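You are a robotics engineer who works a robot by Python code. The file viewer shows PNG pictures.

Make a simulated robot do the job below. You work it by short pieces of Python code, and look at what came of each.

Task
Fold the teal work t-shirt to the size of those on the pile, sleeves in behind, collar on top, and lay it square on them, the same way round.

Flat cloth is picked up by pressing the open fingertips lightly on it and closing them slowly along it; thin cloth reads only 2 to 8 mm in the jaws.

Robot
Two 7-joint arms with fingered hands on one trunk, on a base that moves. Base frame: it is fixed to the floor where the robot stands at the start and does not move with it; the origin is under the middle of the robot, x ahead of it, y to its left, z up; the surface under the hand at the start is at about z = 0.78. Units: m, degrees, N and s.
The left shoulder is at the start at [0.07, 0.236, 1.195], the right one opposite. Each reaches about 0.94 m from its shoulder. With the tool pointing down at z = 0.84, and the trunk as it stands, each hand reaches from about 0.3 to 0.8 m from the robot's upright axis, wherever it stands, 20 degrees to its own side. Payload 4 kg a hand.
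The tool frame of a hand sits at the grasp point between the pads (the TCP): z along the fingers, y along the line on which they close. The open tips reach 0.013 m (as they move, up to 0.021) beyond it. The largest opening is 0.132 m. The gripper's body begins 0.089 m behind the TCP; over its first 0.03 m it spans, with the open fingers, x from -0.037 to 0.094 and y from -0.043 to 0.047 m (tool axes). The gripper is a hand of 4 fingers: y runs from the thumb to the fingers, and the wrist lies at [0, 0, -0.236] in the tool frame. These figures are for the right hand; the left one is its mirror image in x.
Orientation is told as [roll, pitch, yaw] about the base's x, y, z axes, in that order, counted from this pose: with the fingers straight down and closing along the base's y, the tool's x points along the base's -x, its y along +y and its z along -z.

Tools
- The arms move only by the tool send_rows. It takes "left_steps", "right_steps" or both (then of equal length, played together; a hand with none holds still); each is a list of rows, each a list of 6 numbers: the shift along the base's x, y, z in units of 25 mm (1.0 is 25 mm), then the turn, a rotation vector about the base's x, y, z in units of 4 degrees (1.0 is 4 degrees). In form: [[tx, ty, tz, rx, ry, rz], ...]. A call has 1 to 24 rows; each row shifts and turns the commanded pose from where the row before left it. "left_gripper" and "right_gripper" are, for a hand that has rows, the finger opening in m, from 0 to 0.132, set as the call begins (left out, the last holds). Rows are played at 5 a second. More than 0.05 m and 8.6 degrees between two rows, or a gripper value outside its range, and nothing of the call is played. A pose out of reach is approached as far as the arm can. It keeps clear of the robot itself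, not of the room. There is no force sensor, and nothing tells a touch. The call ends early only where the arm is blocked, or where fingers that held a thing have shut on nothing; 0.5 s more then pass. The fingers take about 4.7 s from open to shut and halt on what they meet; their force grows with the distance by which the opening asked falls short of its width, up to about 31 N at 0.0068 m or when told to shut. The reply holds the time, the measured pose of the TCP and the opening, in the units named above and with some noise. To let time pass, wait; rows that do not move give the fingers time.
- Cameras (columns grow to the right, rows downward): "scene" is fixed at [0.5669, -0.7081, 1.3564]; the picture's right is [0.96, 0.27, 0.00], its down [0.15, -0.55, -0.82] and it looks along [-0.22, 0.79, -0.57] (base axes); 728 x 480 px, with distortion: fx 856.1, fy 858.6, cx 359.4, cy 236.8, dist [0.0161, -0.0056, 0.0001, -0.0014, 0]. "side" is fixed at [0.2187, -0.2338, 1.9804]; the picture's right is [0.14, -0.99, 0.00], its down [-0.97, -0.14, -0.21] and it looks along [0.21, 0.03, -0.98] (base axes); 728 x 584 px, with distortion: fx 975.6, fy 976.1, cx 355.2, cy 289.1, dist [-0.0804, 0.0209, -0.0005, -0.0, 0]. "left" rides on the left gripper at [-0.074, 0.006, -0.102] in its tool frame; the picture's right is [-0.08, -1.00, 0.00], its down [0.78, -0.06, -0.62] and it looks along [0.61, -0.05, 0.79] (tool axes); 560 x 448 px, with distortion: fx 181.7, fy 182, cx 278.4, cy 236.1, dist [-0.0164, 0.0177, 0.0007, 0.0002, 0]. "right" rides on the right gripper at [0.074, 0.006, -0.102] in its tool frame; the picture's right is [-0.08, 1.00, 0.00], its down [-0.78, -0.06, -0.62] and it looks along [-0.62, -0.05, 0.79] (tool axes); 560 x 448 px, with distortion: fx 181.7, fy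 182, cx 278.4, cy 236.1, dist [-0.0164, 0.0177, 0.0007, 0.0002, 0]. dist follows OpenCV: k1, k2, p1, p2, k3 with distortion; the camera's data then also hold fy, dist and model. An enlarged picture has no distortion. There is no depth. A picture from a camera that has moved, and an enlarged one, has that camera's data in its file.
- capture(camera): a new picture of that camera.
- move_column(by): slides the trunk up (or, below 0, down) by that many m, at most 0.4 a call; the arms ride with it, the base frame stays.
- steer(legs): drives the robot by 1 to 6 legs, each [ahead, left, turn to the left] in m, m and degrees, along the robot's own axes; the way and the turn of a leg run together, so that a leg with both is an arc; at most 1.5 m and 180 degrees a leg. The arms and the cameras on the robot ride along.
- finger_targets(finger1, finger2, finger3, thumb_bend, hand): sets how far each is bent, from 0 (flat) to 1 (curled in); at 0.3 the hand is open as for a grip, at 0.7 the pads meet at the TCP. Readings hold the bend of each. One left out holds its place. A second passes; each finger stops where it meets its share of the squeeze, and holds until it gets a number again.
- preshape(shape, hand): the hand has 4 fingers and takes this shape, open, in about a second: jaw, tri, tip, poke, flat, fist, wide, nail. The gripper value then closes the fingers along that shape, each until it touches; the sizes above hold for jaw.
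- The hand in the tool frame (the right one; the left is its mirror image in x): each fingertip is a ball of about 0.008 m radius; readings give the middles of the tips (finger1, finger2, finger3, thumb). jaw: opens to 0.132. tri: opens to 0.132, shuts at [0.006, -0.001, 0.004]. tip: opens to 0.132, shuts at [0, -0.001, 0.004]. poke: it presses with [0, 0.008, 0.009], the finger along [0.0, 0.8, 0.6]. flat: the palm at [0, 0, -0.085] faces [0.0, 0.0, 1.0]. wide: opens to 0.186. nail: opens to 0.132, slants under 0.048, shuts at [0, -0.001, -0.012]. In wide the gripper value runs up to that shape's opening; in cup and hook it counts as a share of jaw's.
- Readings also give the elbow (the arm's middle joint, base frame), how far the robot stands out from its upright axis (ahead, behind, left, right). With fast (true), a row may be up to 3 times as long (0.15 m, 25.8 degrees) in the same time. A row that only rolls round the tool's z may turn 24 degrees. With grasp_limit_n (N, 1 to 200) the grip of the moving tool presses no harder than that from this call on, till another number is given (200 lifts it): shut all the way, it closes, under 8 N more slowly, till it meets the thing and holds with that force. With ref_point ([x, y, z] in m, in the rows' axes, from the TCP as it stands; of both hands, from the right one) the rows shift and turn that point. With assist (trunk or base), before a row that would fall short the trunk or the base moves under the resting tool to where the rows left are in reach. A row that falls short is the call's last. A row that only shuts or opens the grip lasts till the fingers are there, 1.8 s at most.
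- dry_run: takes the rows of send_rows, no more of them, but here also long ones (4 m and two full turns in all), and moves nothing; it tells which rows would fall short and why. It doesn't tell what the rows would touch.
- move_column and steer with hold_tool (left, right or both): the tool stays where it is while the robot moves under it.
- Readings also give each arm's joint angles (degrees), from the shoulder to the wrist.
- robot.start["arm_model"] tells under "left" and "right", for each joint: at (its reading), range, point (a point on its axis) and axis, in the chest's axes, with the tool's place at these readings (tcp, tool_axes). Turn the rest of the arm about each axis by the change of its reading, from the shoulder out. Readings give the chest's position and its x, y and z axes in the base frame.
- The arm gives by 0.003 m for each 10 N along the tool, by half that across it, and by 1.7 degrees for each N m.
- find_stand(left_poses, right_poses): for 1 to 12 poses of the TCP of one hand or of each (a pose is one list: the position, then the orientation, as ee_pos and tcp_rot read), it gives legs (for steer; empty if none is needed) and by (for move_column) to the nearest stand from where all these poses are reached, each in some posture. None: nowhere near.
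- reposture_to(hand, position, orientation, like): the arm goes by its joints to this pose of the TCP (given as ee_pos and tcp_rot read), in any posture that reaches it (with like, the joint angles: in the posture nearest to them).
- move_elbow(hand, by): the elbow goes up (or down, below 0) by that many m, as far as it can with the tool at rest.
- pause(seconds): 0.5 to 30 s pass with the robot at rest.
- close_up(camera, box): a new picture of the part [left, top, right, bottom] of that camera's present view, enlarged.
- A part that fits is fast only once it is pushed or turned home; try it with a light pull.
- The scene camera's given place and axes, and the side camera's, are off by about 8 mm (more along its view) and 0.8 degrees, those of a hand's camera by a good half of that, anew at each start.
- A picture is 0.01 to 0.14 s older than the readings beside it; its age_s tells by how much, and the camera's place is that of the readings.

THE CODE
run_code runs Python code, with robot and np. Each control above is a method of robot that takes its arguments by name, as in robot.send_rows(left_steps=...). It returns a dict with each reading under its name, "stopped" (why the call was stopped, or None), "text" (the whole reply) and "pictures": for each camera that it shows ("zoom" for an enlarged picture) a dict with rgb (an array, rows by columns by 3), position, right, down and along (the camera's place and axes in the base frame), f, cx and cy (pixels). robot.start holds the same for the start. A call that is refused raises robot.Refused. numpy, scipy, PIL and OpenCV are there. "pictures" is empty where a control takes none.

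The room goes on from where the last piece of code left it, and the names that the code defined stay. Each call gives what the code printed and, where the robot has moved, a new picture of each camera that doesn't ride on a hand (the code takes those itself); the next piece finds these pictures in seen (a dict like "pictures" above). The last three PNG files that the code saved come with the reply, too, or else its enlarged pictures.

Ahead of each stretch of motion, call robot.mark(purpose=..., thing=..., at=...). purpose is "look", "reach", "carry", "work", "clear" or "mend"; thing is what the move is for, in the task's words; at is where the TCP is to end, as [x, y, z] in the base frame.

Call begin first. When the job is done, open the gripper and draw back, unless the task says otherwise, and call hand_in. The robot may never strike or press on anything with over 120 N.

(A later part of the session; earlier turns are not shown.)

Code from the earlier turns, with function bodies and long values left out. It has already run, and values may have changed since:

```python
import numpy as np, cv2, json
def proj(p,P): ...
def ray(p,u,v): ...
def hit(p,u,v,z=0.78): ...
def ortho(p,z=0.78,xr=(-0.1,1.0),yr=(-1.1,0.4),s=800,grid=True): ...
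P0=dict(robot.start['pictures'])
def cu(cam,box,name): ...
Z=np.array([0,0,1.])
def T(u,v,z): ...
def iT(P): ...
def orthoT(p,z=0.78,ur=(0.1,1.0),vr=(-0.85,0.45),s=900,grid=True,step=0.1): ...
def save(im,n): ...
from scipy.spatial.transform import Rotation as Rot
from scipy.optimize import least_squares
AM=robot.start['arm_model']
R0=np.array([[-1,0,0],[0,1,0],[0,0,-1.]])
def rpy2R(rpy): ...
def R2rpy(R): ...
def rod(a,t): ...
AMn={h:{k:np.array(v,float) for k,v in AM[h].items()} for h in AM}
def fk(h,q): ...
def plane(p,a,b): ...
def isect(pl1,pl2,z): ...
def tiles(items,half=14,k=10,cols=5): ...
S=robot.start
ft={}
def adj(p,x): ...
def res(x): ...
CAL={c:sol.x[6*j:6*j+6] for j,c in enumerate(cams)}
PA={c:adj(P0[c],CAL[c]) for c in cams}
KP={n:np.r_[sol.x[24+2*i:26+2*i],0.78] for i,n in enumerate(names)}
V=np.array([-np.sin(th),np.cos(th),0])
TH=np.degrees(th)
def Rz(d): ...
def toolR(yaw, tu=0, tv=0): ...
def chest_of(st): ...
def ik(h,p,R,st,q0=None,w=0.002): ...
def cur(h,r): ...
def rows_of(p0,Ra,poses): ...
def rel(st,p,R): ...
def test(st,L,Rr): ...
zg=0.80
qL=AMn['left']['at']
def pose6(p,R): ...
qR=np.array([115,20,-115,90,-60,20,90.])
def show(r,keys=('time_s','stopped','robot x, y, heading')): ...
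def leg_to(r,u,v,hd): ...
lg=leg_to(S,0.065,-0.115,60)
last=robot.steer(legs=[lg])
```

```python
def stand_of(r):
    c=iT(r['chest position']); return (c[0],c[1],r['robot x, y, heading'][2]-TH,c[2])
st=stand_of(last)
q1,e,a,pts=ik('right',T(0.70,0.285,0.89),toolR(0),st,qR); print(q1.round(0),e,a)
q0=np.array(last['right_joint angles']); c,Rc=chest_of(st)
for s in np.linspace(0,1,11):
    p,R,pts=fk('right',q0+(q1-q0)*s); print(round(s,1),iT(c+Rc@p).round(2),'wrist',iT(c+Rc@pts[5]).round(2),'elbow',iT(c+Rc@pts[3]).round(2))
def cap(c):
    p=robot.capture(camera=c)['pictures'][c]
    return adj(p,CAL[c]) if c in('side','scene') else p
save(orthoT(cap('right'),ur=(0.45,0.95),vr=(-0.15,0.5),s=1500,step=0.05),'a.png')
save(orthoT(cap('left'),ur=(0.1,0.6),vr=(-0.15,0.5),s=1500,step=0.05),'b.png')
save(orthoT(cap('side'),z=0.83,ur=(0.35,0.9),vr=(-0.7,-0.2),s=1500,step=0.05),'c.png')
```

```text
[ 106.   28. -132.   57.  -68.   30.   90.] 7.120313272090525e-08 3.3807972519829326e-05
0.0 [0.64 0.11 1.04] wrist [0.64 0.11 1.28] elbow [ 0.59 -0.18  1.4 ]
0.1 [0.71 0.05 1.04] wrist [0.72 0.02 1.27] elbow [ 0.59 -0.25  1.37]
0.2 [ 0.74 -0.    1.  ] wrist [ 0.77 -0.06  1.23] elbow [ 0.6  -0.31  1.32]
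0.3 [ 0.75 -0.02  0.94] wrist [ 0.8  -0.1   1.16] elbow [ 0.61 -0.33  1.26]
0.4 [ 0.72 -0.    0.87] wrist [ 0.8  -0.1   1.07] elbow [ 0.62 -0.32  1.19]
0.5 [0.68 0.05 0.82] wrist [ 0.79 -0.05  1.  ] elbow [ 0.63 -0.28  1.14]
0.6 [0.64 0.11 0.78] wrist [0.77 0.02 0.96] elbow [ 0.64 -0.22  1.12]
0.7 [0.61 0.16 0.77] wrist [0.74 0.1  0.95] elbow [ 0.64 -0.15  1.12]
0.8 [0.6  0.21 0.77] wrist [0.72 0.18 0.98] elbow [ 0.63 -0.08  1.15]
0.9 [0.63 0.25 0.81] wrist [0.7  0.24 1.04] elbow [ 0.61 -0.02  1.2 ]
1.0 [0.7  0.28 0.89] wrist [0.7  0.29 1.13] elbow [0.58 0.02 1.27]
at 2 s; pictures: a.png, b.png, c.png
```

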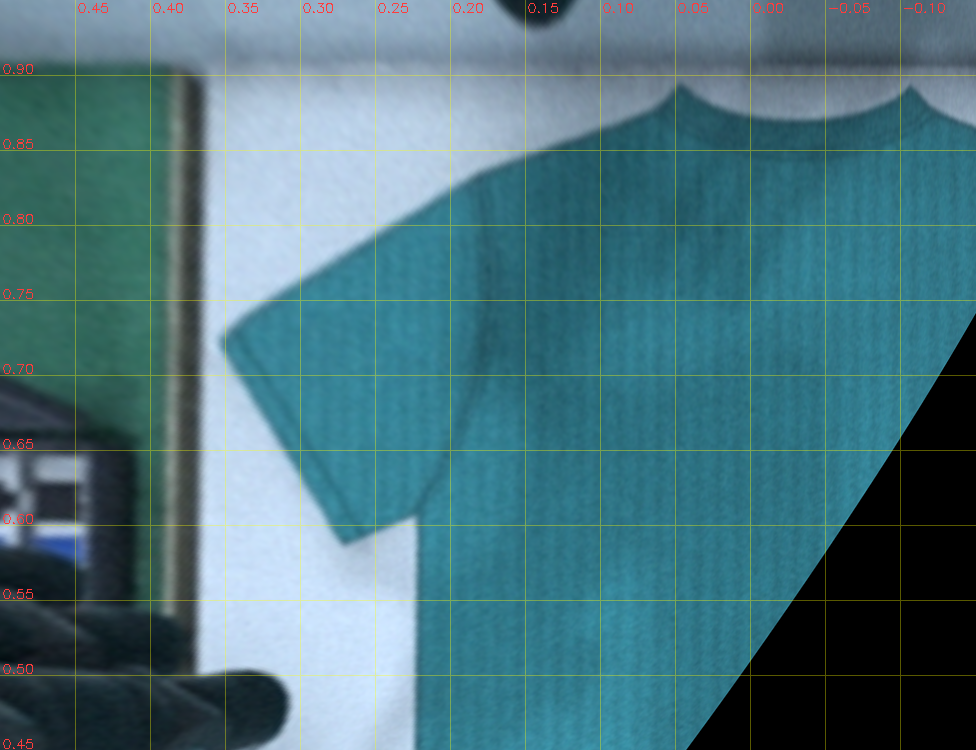

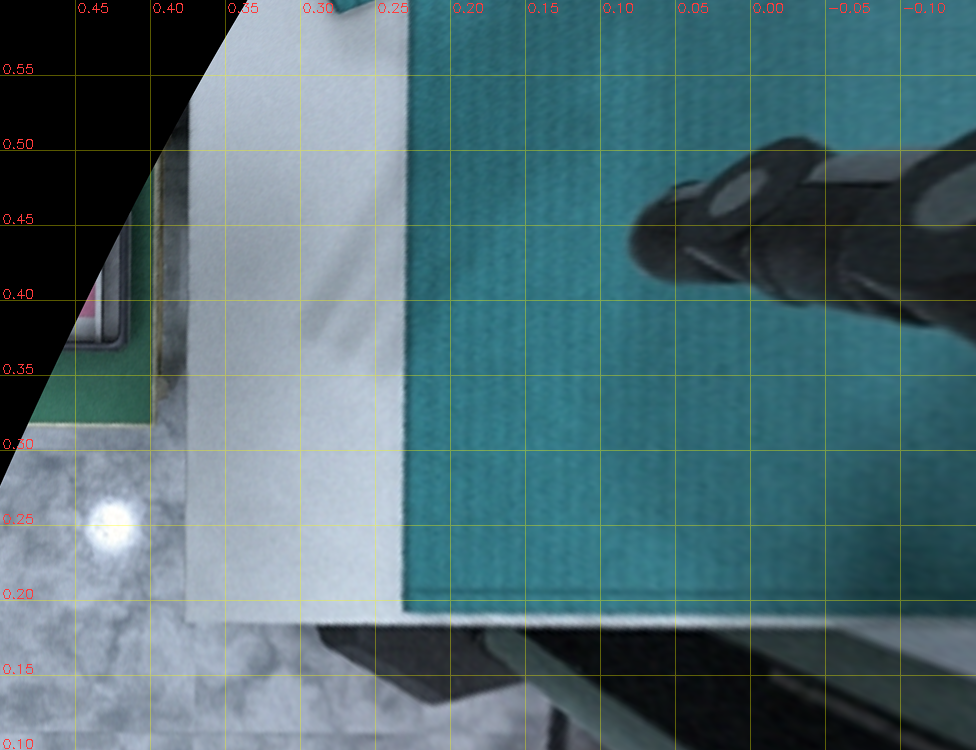

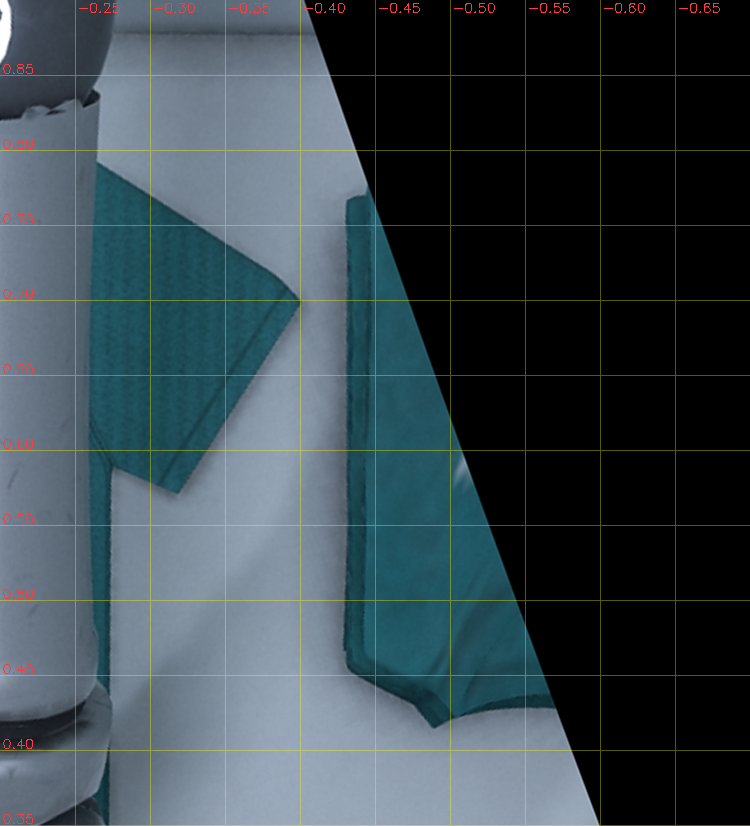

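```python
for tgt,yaw,qq in [((0.66,0.16,1.0),0,[135,50,-140,90,-75,25,90]),((0.66,0.12,0.98),0,[135,50,-140,90,-75,25,90]),((0.67,0.18,0.95),0,[130,40,-146,90,-60,25,90])]:
    q1,e,a,pts=ik('right',T(*tgt),toolR(yaw),st,qq); print(tgt,q1.round(0),round(e,4),round(a,1))
    W=[]
    for s in np.linspace(0,1,21):
        p,R,pts=fk('right',q0+(q1-q0)*s); W.append(np.r_[iT(c+Rc@p),iT(c+Rc@pts[5])])
    W=np.array(W); print(' min',W.min(0).round(2),'max',W.max(0).round(2))
```

```text
(0.66, 0.16, 1.0) [ 133.   48. -137.   95.  -76.   27.   99.] 0.0 0.0
 min [ 0.58 -0.02  0.9   0.64 -0.09  1.1 ] max [0.72 0.17 1.05 0.76 0.16 1.29]
(0.66, 0.12, 0.98) [ 136.   54. -139.  102.  -76.   23.   99.] 0.0 0.0
 min [ 0.59 -0.03  0.9   0.64 -0.09  1.11] max [0.72 0.13 1.05 0.75 0.12 1.29]
(0.67, 0.18, 0.95) [ 130.   42. -145.   92.  -64.   28.  102.] 0.0 0.0
 min [ 0.56 -0.01  0.86  0.64 -0.09  1.05] max [0.72 0.19 1.05 0.76 0.18 1.29]
at 2 s; pictures: none, as the robot has not moved
```

```python
p6=pose6(T(0.66,0.16,1.0),toolR(0))
try:
    last=robot.reposture_to(hand='right',position=p6[:3],orientation=p6[3:],like=[133,48,-137,95,-76,27,99]); show(last); print(last['text'][:300])
except robot.Refused as e: print('refused',e)
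```

```text
{'time_s': 9.7, 'stopped': None, 'robot x, y, heading': [0.0318, -0.133, 44.3]}
 stand [ 0.067 -0.119] 60.0 chest z 1.1945
  left tcp [0.305  0.3075 1.0332] rot [ 0.6 -0.1 60.2] w 0.1317 elbow [0.01 0.31 1.41] q [131.1, 8.0, -115.7, 99.7, -64.7, 36.6, -89.3]
  right tcp [0.66   0.1601 1.    ] rot [-0.   0.1 -0. ] w 0.1319 elbow [ 0.61 -0.13  1.35] q [133.5, 48.4, -134.8, 95.7, -77.6, 26.0, 99.2]
time_s: 9.7
left_ee_pos: [0.3768, 0.2135, 1.0332]
left_tcp_rot: [0.6, -0.1, 44.5]
left_width: 0.1317
left_shape: jaw
left_bend: [0.3, 0.3, 0.3, 0.3]
left_fingertips: [[-0.0234, 0.0738, 0.0056], [-0.0002, 0.0739, 0.0048], [0.0229, 0.074, 0.0051], [0.0003, -0.0754, 0.0042]]
left_joint angles: [131.1,
at 10 s; pictures: scene, side
```

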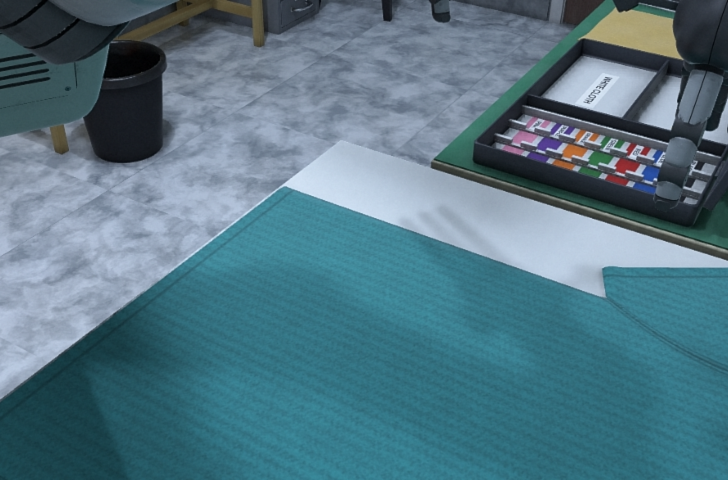

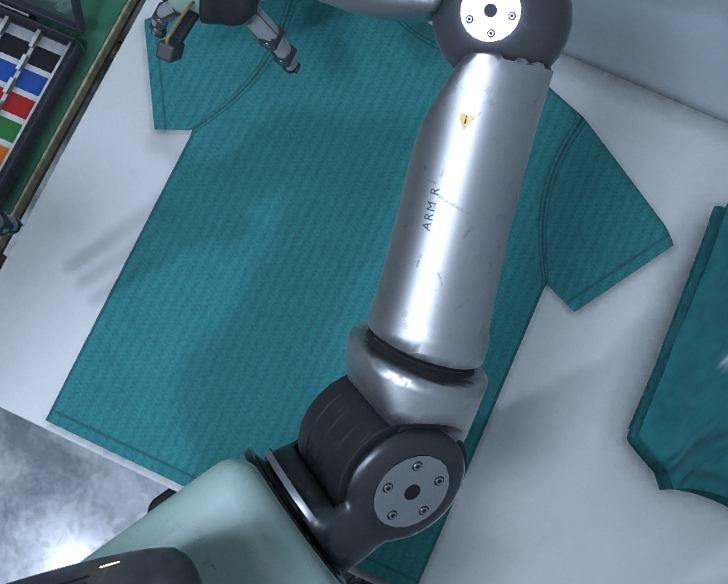

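```python
from scipy.spatial.transform import Slerp
CMD={h:cur(h,last) for h in ('left','right')}
def ease(n): 
    s=np.arange(1,n+1)/n; return 0.5*s+0.5*(1-np.cos(np.pi*s))/2
def line(a,b,n,ss=None):
    ss=ease(n) if ss is None else ss
    sl=Slerp([0,1],Rot.from_matrix([a[1],b[1]]))
    return [(a[0]+(b[0]-a[0])*s,sl(min(s,1)).as_matrix()) for s in ss]
def bez(a,ctrl,b,n):
    ss=ease(n); P=[a[0]]+list(ctrl)+[b[0]]; out=[]
    for (p,R),s in zip(line(a,b,n,ss),ss):
        Q=list(P)
        while len(Q)>1: Q=[Q[i]*(1-s)+Q[i+1]*s for i in range(len(Q)-1)]
        out.append((Q[0],R))
    return out
def args(L,Rr):
    kw={}
    if L is not None: kw['left_steps']=rows_of(*CMD['left'],L)
    if Rr is not None: kw['right_steps']=rows_of(*CMD['right'],Rr)
    return kw
def dry(L=None,Rr=None):
    t=robot.dry_run(**args(L,Rr))['text']; t='\n'.join(x for x in t.split('\n') if 'fingertips at the last' not in x); return t
def go(L=None,Rr=None,gl=None,gr=None,check=True,quiet=False,**kw):
    global last
    if check:
        t=dry(L,Rr)
        if 'every row is in reach' not in t: print('NOT SENT:',t); raise RuntimeError('reach')
    k=args(L,Rr); k.update(kw)
    if gl is not None: k['left_gripper']=gl
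    if gr is not None: k['right_gripper']=gr
    last=robot.send_rows(**k)
    if L is not None: CMD['left']=L[-1]
    if Rr is not None: CMD['right']=Rr[-1]
    if not quiet: show(last)
    for h in CMD: print('  err',h,(iT(last[h+'_ee_pos'])-iT(CMD[h][0])).round(4),end='')
    print()
    if last['stopped']: print('STOPPED',last['text'][:500]); raise RuntimeError('stopped')
    return last
def tips(r):
    for h in ('left','right'):
        p,R=cur(h,r); F=np.array(r[h+'_fingertips']); print(' ',h,'tips',np.array([iT(p+R@f) for f in F]).round(4).tolist(),'tool z',F[:,2].round(4),'bend',r[h+'_bend'])
def fl(p): return [float(x) for x in p]
robot.mark(purpose='reach',thing='left sleeve and hem corner of the teal t-shirt',at=fl(T(0.715,0.296,0.80)))
gL=(T(0.226,0.190,0.83),toolR(0)); gR=(T(0.713,0.296,0.83),toolR(0))
L=bez(CMD['left'],[T(0.226,0.19,0.93)],gL,17); Rr=bez(CMD['right'],[T(0.713,0.296,0.92)],gR,17)
go(L,Rr,gl=0.04,gr=0.04); tips(last)
pl1=cap('left');pr1=cap('right')
save(orthoT(pr1,ur=(0.6,0.85),vr=(0.15,0.42),s=3000,step=0.01*2),'a.png')
save(orthoT(pl1,ur=(0.13,0.35),vr=(0.05,0.32),s=3000,step=0.01*2),'b.png')
save(np.hstack([pl1['rgb'],pr1['rgb']]),'c.png')
```

```text
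{'time_s': 14.2, 'stopped': None, 'robot x, y, heading': [0.0318, -0.133, 44.3]}
 stand [ 0.067 -0.119] 60.0 chest z 1.1961
  left tcp [0.2245 0.1902 0.8304] rot [-0.2  0.1 -0.1] w 0.0409 elbow [0.06 0.34 1.33] q [115.1, 2.7, -124.8, 125.2, -49.1, 3.3, -124.3]
  right tcp [0.7131 0.2967 0.83  ] rot [0.  0.2 0.1] w 0.0403 elbow [0.57 0.05 1.22] q [97.4, 25.3, -128.3, 47.1, -67.1, 28.3, 85.3]
  err left [-0.0015  0.0002  0.0004]  err right [0.0001 0.0007 0.    ]
  left tips [[0.2474, 0.2174, 0.8253], [0.2241, 0.2183, 0.8242], [0.2014, 0.2184, 0.8247], [0.2244, 0.1603, 0.8273]] tool z [0.005  0.0061 0.0056 0.0032] bend [0.58, 0.58, 0.58, 0.57]
  right tips [[0.6892, 0.3243, 0.8252], [0.7128, 0.3241, 0.8249], [0.736, 0.3254, 0.8247], [0.7124, 0.2667, 0.8261]] tool z [0.0049 0.0051 0.0052 0.0039] bend [0.58, 0.58, 0.58, 0.58]
at 14 s; pictures: scene, side, a.png, b.png, c.png
```

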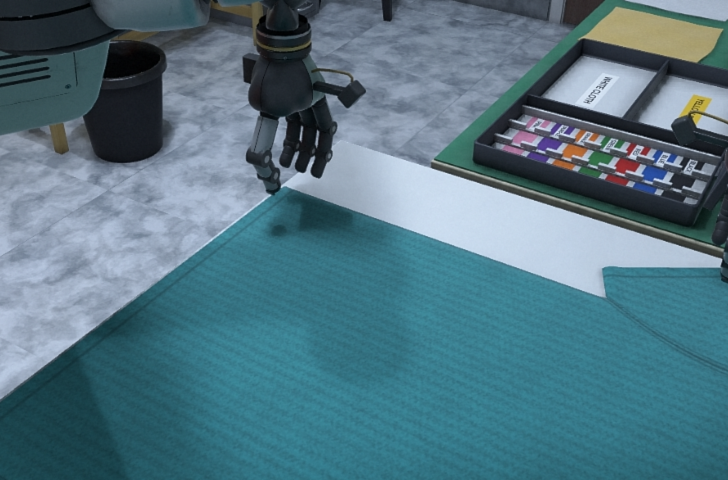

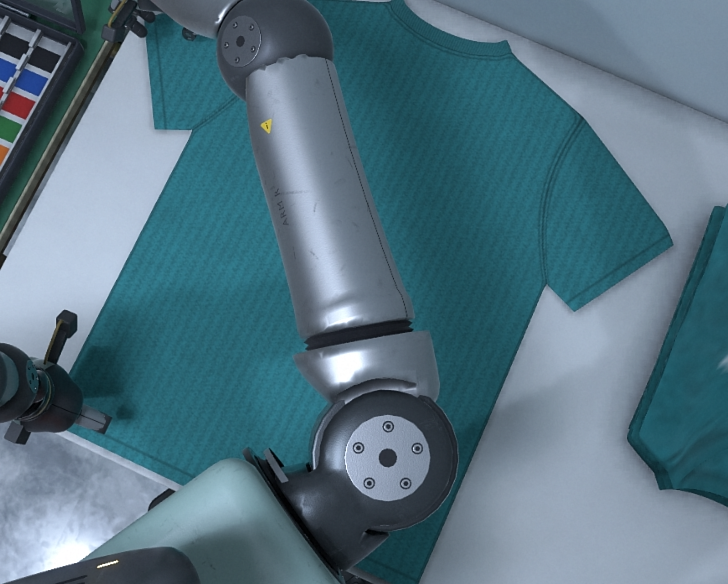

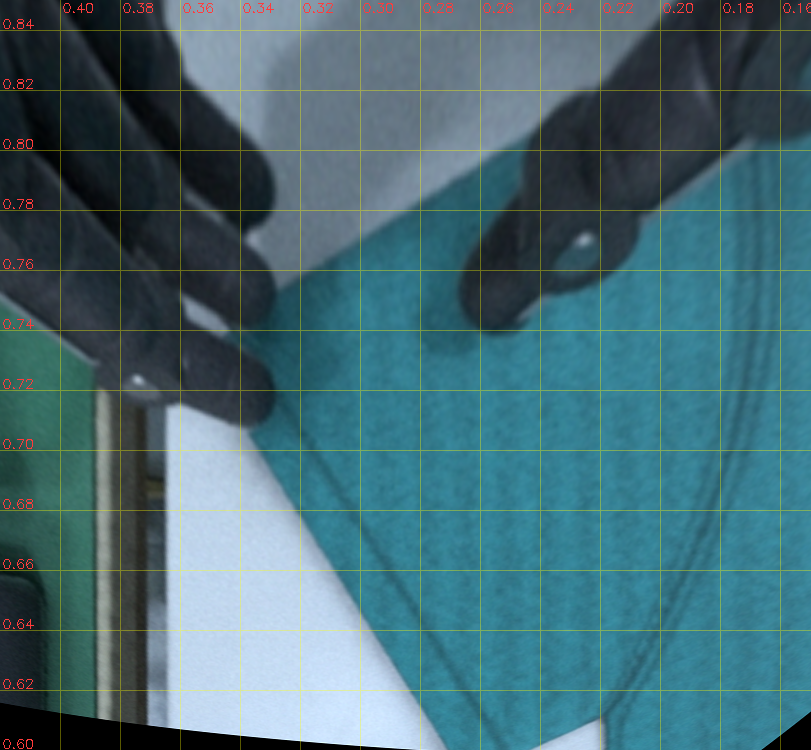

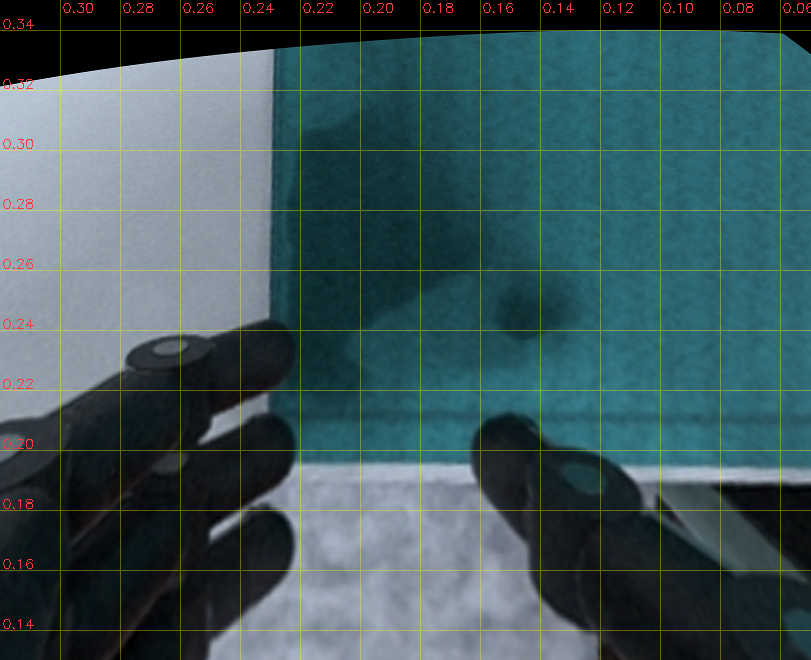

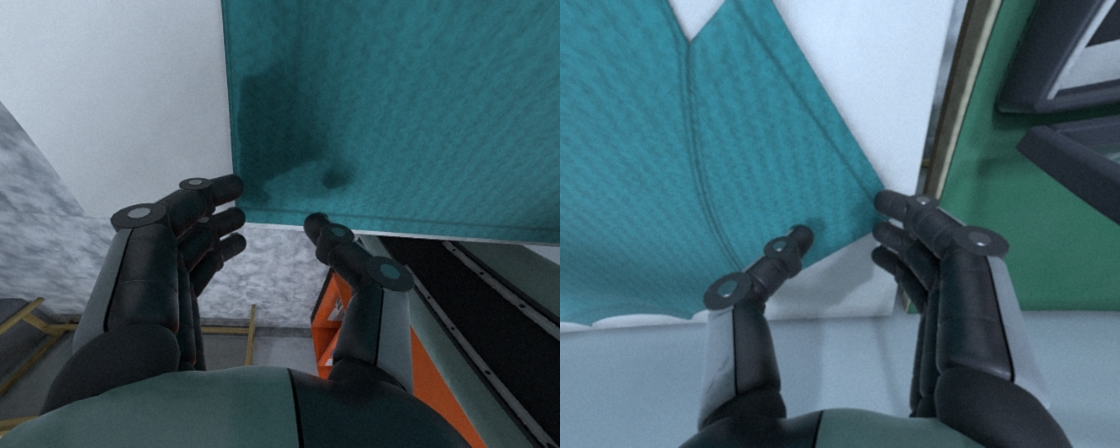

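```python
gL=(T(0.226,0.190,0.792),toolR(0)); gR=(T(0.710,0.294,0.792),toolR(0))
ss=np.array([0.25,0.5,0.7,0.85,0.95,1.0])
go(line(CMD['left'],gL,6,ss),line(CMD['right'],gR,6,ss)); tips(last)
pl2=cap('left');pr2=cap('right')
def hands(n='c.png',box=(130,110,430,330),k=2):
    ims=[cap(c)['rgb'][box[1]:box[3],box[0]:box[2]] for c in ('left','right')]
    save(cv2.resize(np.clip(np.hstack(ims)*1.25,0,255).astype(np.uint8),None,fx=k,fy=k,interpolation=cv2.INTER_CUBIC),n)
hands()
```

```text
{'time_s': 15.8, 'stopped': None, 'robot x, y, heading': [0.0318, -0.133, 44.3]}
 stand [ 0.067 -0.119] 60.0 chest z 1.1952
  left tcp [0.2246 0.19   0.7947] rot [ 0.1  0.1 -0.1] w 0.0412 elbow [0.08 0.34 1.3 ] q [110.4, 0.6, -127.8, 122.4, -48.2, -0.8, -125.8]
  right tcp [0.7104 0.295  0.7939] rot [0.1 0.2 0.1] w 0.0403 elbow [0.57 0.05 1.19] q [92.5, 24.9, -125.0, 44.2, -66.2, 25.4, 83.9]
  err left [-0.0014 -0.      0.0027]  err right [0.0004 0.001  0.0019]
  left tips [[0.2478, 0.2169, 0.79], [0.2249, 0.2175, 0.7902], [0.2017, 0.2171, 0.7896], [0.2245, 0.1601, 0.7914]] tool z [0.0047 0.0045 0.0052 0.0032] bend [0.58, 0.58, 0.58, 0.57]
  right tips [[0.6865, 0.3226, 0.7891], [0.7101, 0.3224, 0.7888], [0.7333, 0.3237, 0.7887], [0.7097, 0.265, 0.79]] tool z [0.0049 0.0051 0.0052 0.0039] bend [0.58, 0.58, 0.58, 0.58]
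at 16 s; pictures: scene, side, c.png
```

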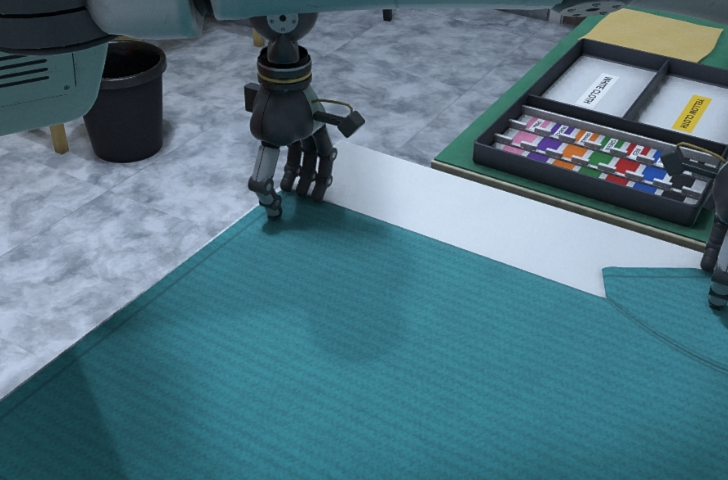

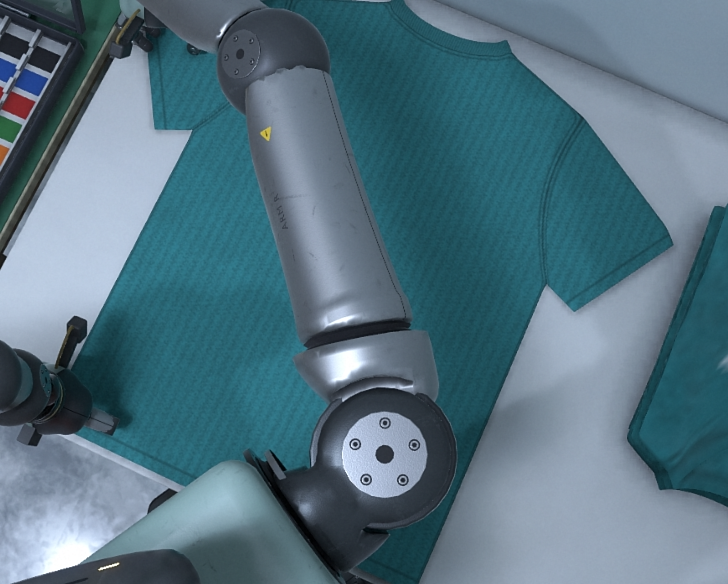

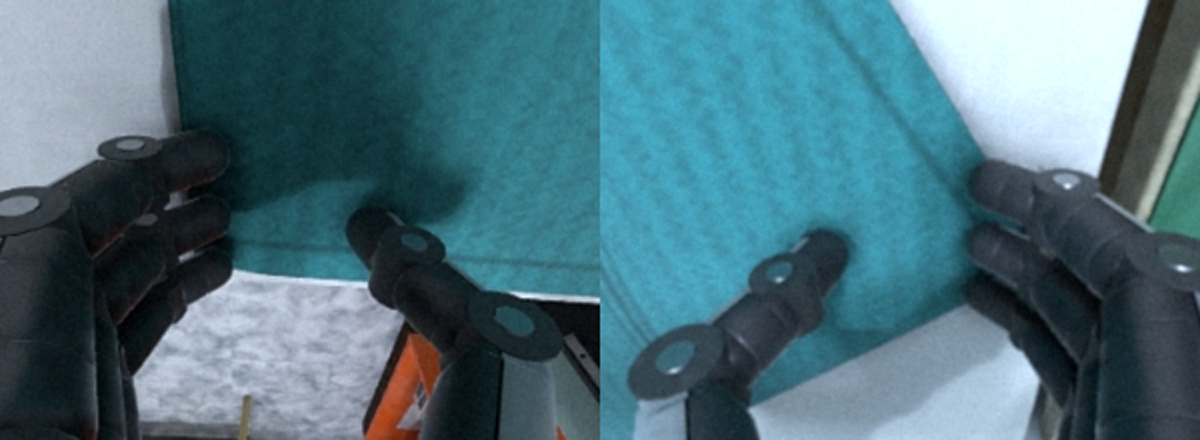

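```python
def pinch_path(h,dvec,Rnew,dz=-0.0005,n=7,hold=3):
    p0,_=CMD[h]; out=[]
    for i in range(1,n+hold+1):
        out.append((p0+dvec*min(i/n,1)+Z*dz,Rnew))
    return out
robot.mark(purpose='reach',thing='left sleeve and hem corner of the teal t-shirt',at=fl(T(0.71,0.276,0.792)))
go(pinch_path('left',-0.018*V,toolR(0,tv=-1.3)),pinch_path('right',-0.018*V,toolR(0,tv=-1.1)),gl=0.0,gr=0.0); tips(last); hands()
```

```text
{'time_s': 18.9, 'stopped': None, 'robot x, y, heading': [0.0318, -0.133, 44.3]}
 stand [ 0.067 -0.119] 60.0 chest z 1.1954
  left tcp [0.2249 0.1724 0.7952] rot [ 1.4 -0.1 -0.1] w 0.0 elbow [0.09 0.33 1.3 ] q [110.7, -2.5, -126.8, 123.9, -48.9, -2.6, -121.3]
  right tcp [0.7096 0.2768 0.7944] rot [ 1.1 -0.1  0.1] w 0.0 elbow [0.59 0.02 1.2 ] q [93.8, 31.0, -122.2, 53.6, -65.5, 20.0, 86.2]
  err left [-0.0011  0.0004  0.0037]  err right [-0.0004  0.0008  0.0029]
  left tips [[0.2481, 0.1745, 0.789], [0.2251, 0.1817, 0.7891], [0.2024, 0.1752, 0.7902], [0.2247, 0.1605, 0.7918]] tool z [0.0063 0.0063 0.005  0.0031] bend [0.72, 0.7, 0.72, 0.68]
  right tips [[0.6873, 0.2762, 0.791], [0.7092, 0.284, 0.7883], [0.7327, 0.275, 0.7903], [0.71, 0.2656, 0.79]] tool z [0.0033 0.0062 0.0041 0.0042] bend [0.73, 0.7, 0.74, 0.7]
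at 20 s; pictures: scene, side, c.png
```

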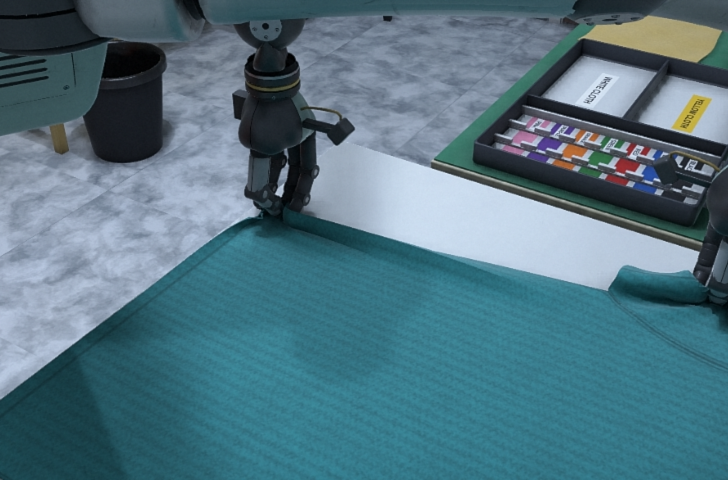

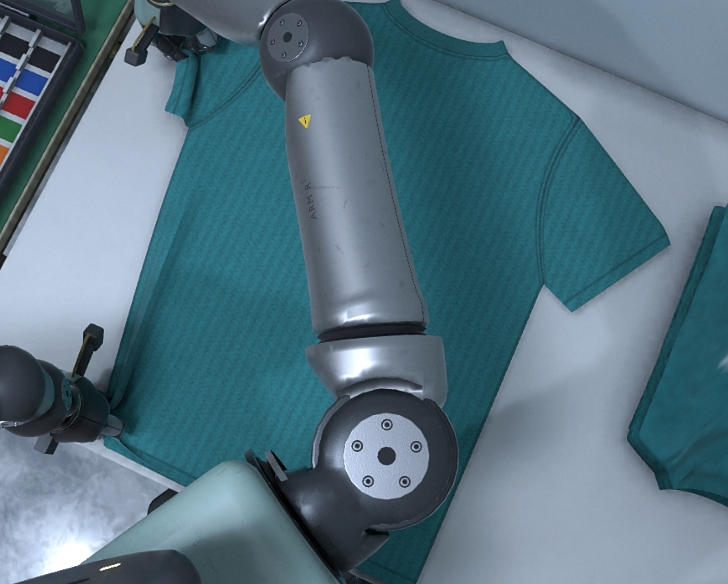

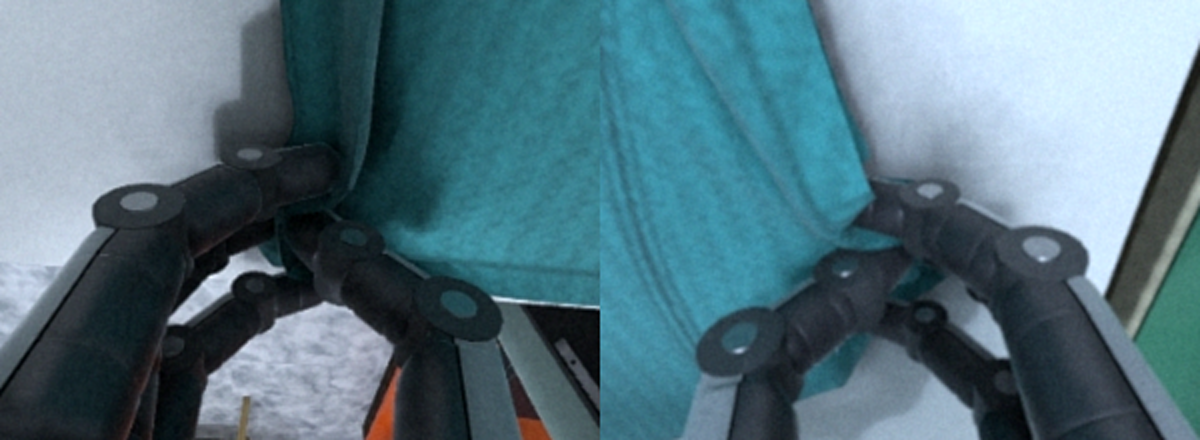

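```python
def arc_pt(u,vf,r0,r1,h,phi,z0,z1,e=1.45):
    # r0: signed start offset from the fold line, r1: signed end offset
    c_,s_=np.cos(phi),np.sin(phi); k=(abs(c_)**e+abs(s_)**e)**(-1/e)
    dv=(r0 if c_>=0 else -r1)*c_*k
    return T(u,vf+dv,z0+(z1-z0)*phi/np.pi+h*s_*k)
robot.mark(purpose='work',thing='fold the left side and sleeve of the teal t-shirt in',at=fl(T(0.71,-0.04,0.80)))
ph=np.radians(90)*ease(10)
L=[(arc_pt(0.226,0.112,0.060,-0.056,0.055,f,0.793,0.80),toolR(0)) for f in ph]
Rr=[(arc_pt(0.710,0.116,0.160,-0.156,0.150,f,0.793,0.80),toolR(0)) for f in ph]
go(L,Rr); hands(box=(60,30,500,400),k=1.5)
save(orthoT(cap('side'),ur=(0.15,0.95),vr=(-0.5,0.4),s=1000,step=0.05),'a.png')
```

```text
{'time_s': 22.7, 'stopped': None, 'robot x, y, heading': [0.0318, -0.133, 44.3]}
 stand [ 0.067 -0.119] 60.0 chest z 1.1944
  left tcp [0.2245 0.1112 0.8518] rot [-0.1 -0.2  0.1] w 0.0 elbow [0.1  0.3  1.34] q [116.6, -5.0, -115.5, 130.6, -52.2, 3.4, -109.2]
  right tcp [0.7098 0.1155 0.9464] rot [-0.1 -0.1  0. ] w 0.0 elbow [ 0.64 -0.16  1.29] q [125.0, 58.6, -129.1, 92.8, -80.8, 16.7, 89.5]
  err left [-0.0015 -0.0008  0.0003]  err right [-0.0002 -0.0005 -0.0001]
at 25 s; pictures: scene, side, c.png, a.png
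```

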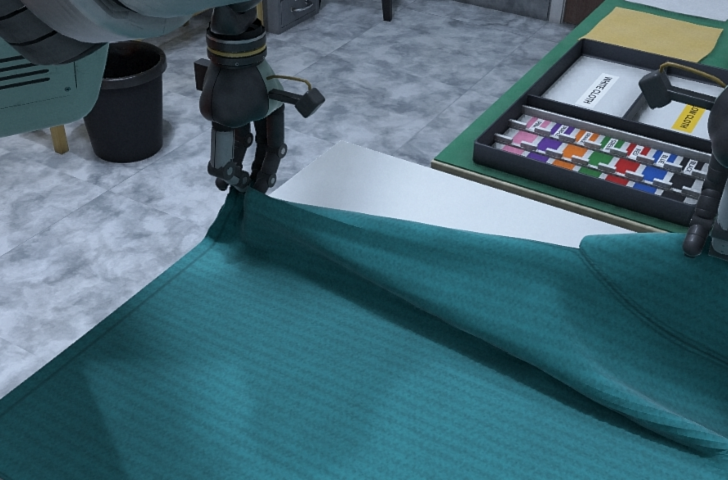

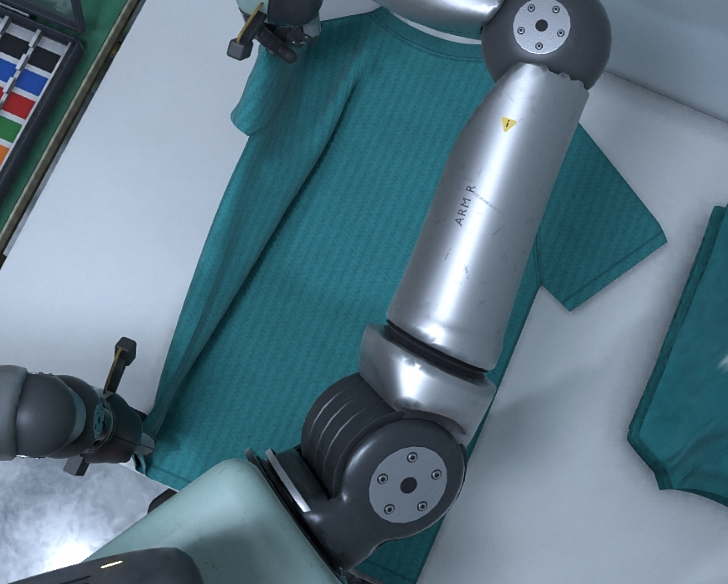

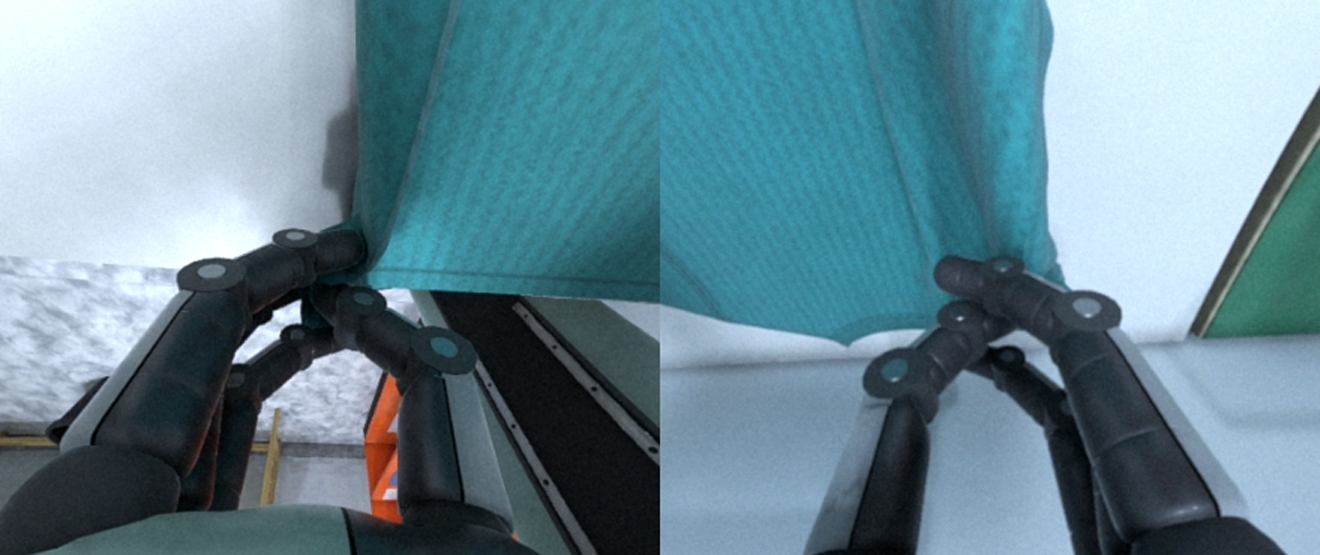

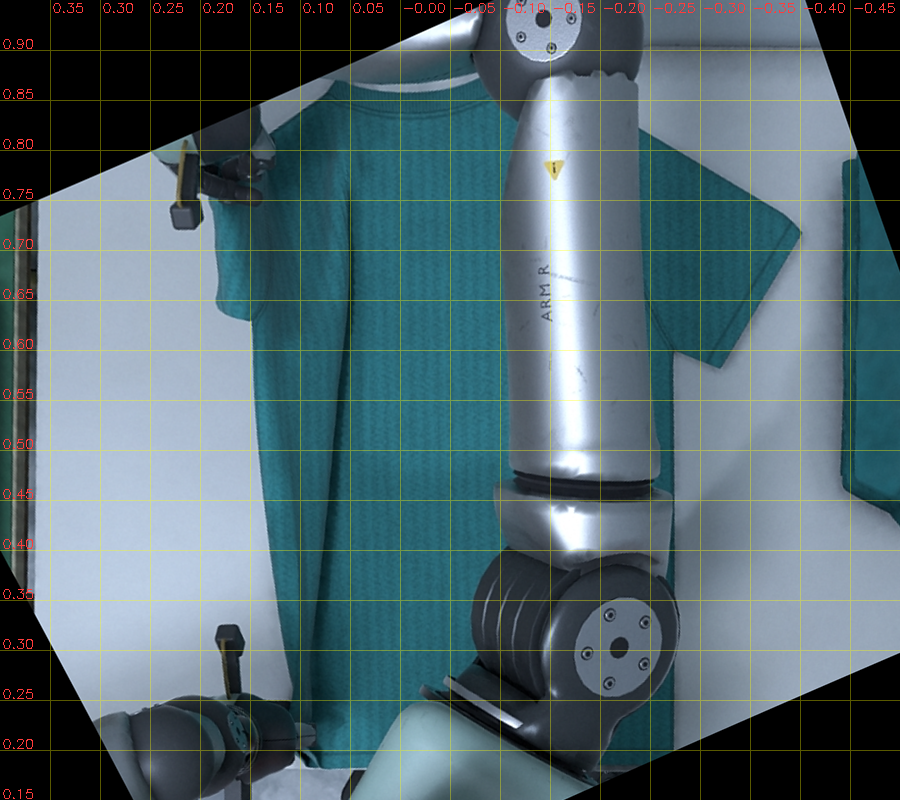

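```python
kn=[(KP['hemL'],(287,186.5),1.0),(KP['pitL'],(605.7,297),1.0),(KP['cuffLlow'],(601.2,267.3),1.0),(hit(PA['side'],0,0)*0+T(0.184,0.369,0.779),(339,140),2.5),
(ft['left'][0],(505.8,53),4),(ft['right'][0],(390,284.5),6),(ft['right'][1],(427,291),6),(T(0.2245,0.1601,0.7914),(274,213),3),(T(0.2478,0.2169,0.79),(318,194),3),(T(0.7097,0.265,0.79),(717,300),3)]
def rs(x):
    q=adj(P0['scene'],x); return np.r_[x[:3]/0.01,x[3:]/np.radians(1),np.concatenate([(proj(q,P)-uv)/s for P,uv,s in kn])]
s_=least_squares(rs,np.zeros(6)); print(s_.cost,s_.x[:3].round(4),np.degrees(s_.x[3:]).round(2)); CAL['scene']=s_.x
def tri(*o):
    A=np.zeros((3,3));b=np.zeros(3)
    for p,u,v in o:
        d=ray(p,u,v);M=np.eye(3)-np.outer(d,d);A+=M;b+=M@p['position']
    X=np.linalg.solve(A,b); return iT(X).round(4),[np.round(proj(p,X)-(u,v),1) for p,u,v in o]
sc=cap('scene');sd=cap('side')
print('armpit',tri((sc,581,247),(sd,248,137)))
save(cv2.resize(np.clip(sc['rgb'][120:,150:]*1.3,0,255).astype(np.uint8),None,fx=2,fy=2,interpolation=cv2.INTER_CUBIC),'a.png')
save(cv2.resize(cap('right')['rgb'],None,fx=2,fy=2,interpolation=cv2.INTER_CUBIC),'b.png')
save(cv2.resize(np.clip(sd['rgb'][:500,60:460]*1.3,0,255).astype(np.uint8),None,fx=2,fy=2,interpolation=cv2.INTER_CUBIC),'c.png')
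```

```text
18.58444439898678 [-0.0264 -0.008   0.0022] [ 0.09 -1.75 -1.68]
armpit (array([0.5899, 0.1159, 0.9056]), [array([ 0.9, -0.2]), array([-0. ,  0.7])])
at 25 s; pictures: a.png, b.png, c.png
```

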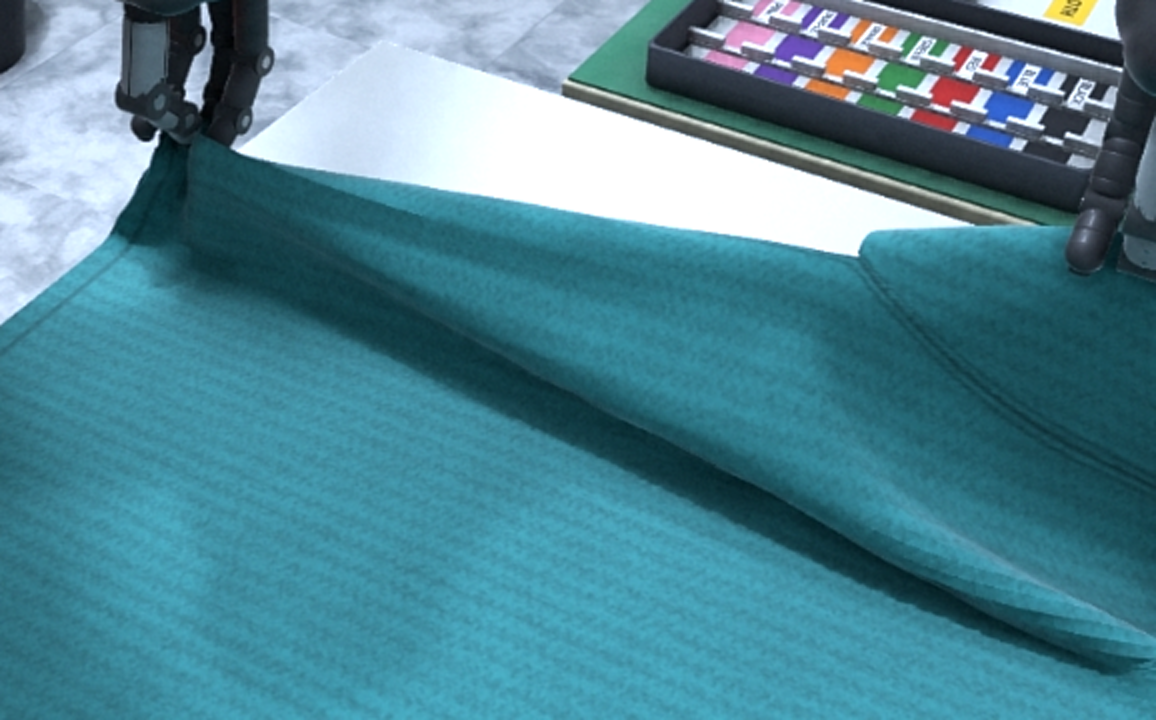

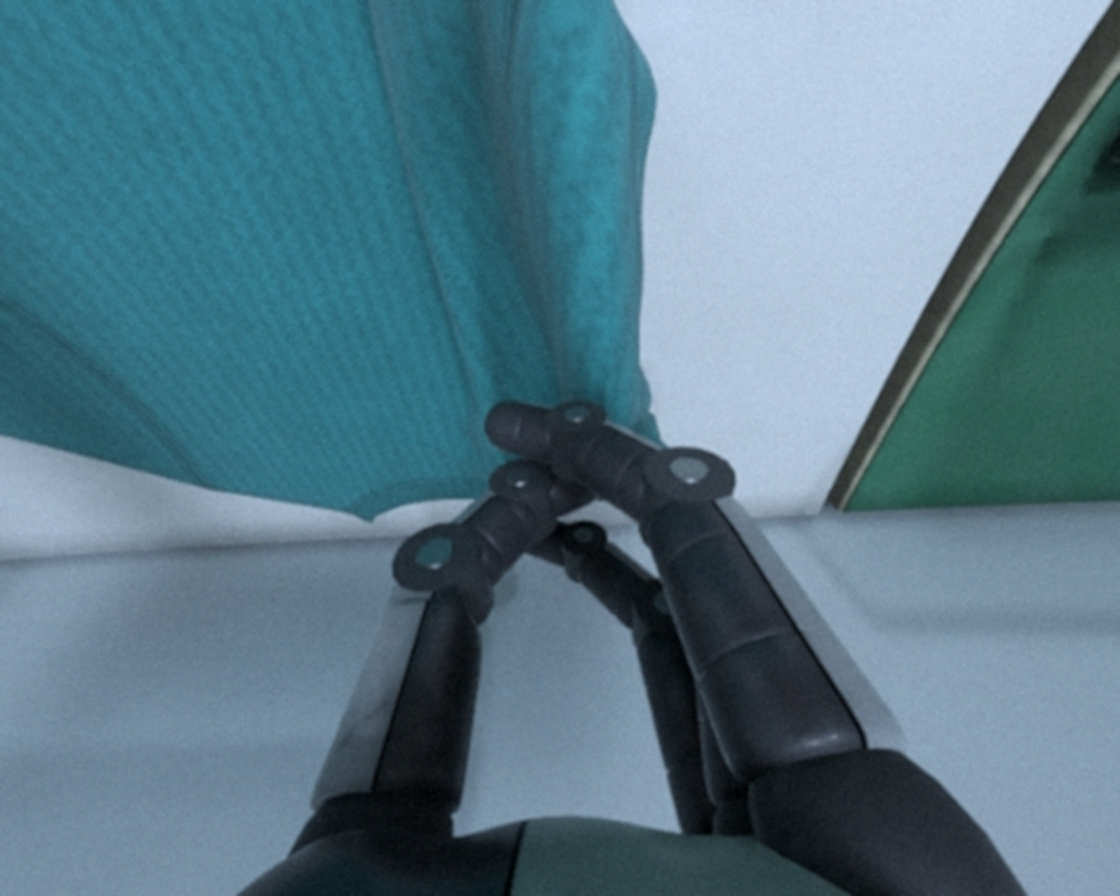

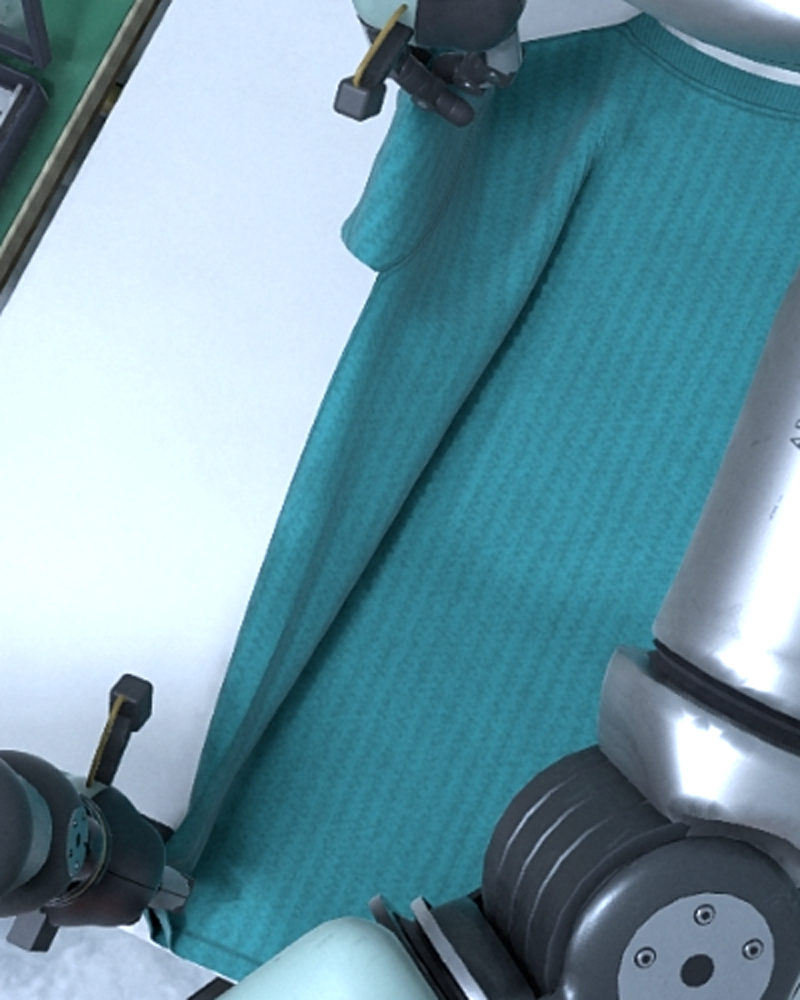

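```python
ph=np.radians(90)+np.radians(90)*ease(13)
L=[(arc_pt(0.226,0.112,0.060,-0.052,0.055,f,0.793,0.801,e=1.8),toolR(0)) for f in ph]
Rr=[(arc_pt(0.710,0.116,0.160,-0.154,0.150,f,0.793,0.801,e=1.65),toolR(0)) for f in ph]
go(L,Rr); hands(box=(60,30,500,400),k=1.5)
save(orthoT(cap('side'),ur=(0.15,0.95),vr=(-0.5,0.4),s=1000,step=0.05),'a.png')
```

```text
{'time_s': 28.1, 'stopped': None, 'robot x, y, heading': [0.0318, -0.133, 44.3]}
 stand [ 0.067 -0.119] 60.0 chest z 1.1949
  left tcp [0.2237 0.059  0.8027] rot [-0.1 -0.1 -0.1] w 0.0 elbow [0.15 0.28 1.28] q [107.3, -14.7, -116.6, 127.3, -55.2, -4.3, -103.4]
  right tcp [ 0.7096 -0.038   0.8028] rot [0.1 0.  0.2] w 0.0 elbow [ 0.63 -0.3   1.19] q [109.3, 85.8, -124.7, 104.9, -74.5, -2.8, 78.2]
  err left [-0.0023 -0.001   0.0017]  err right [-0.0004 -0.      0.0018]
at 28 s; pictures: scene, side, c.png, a.png
```

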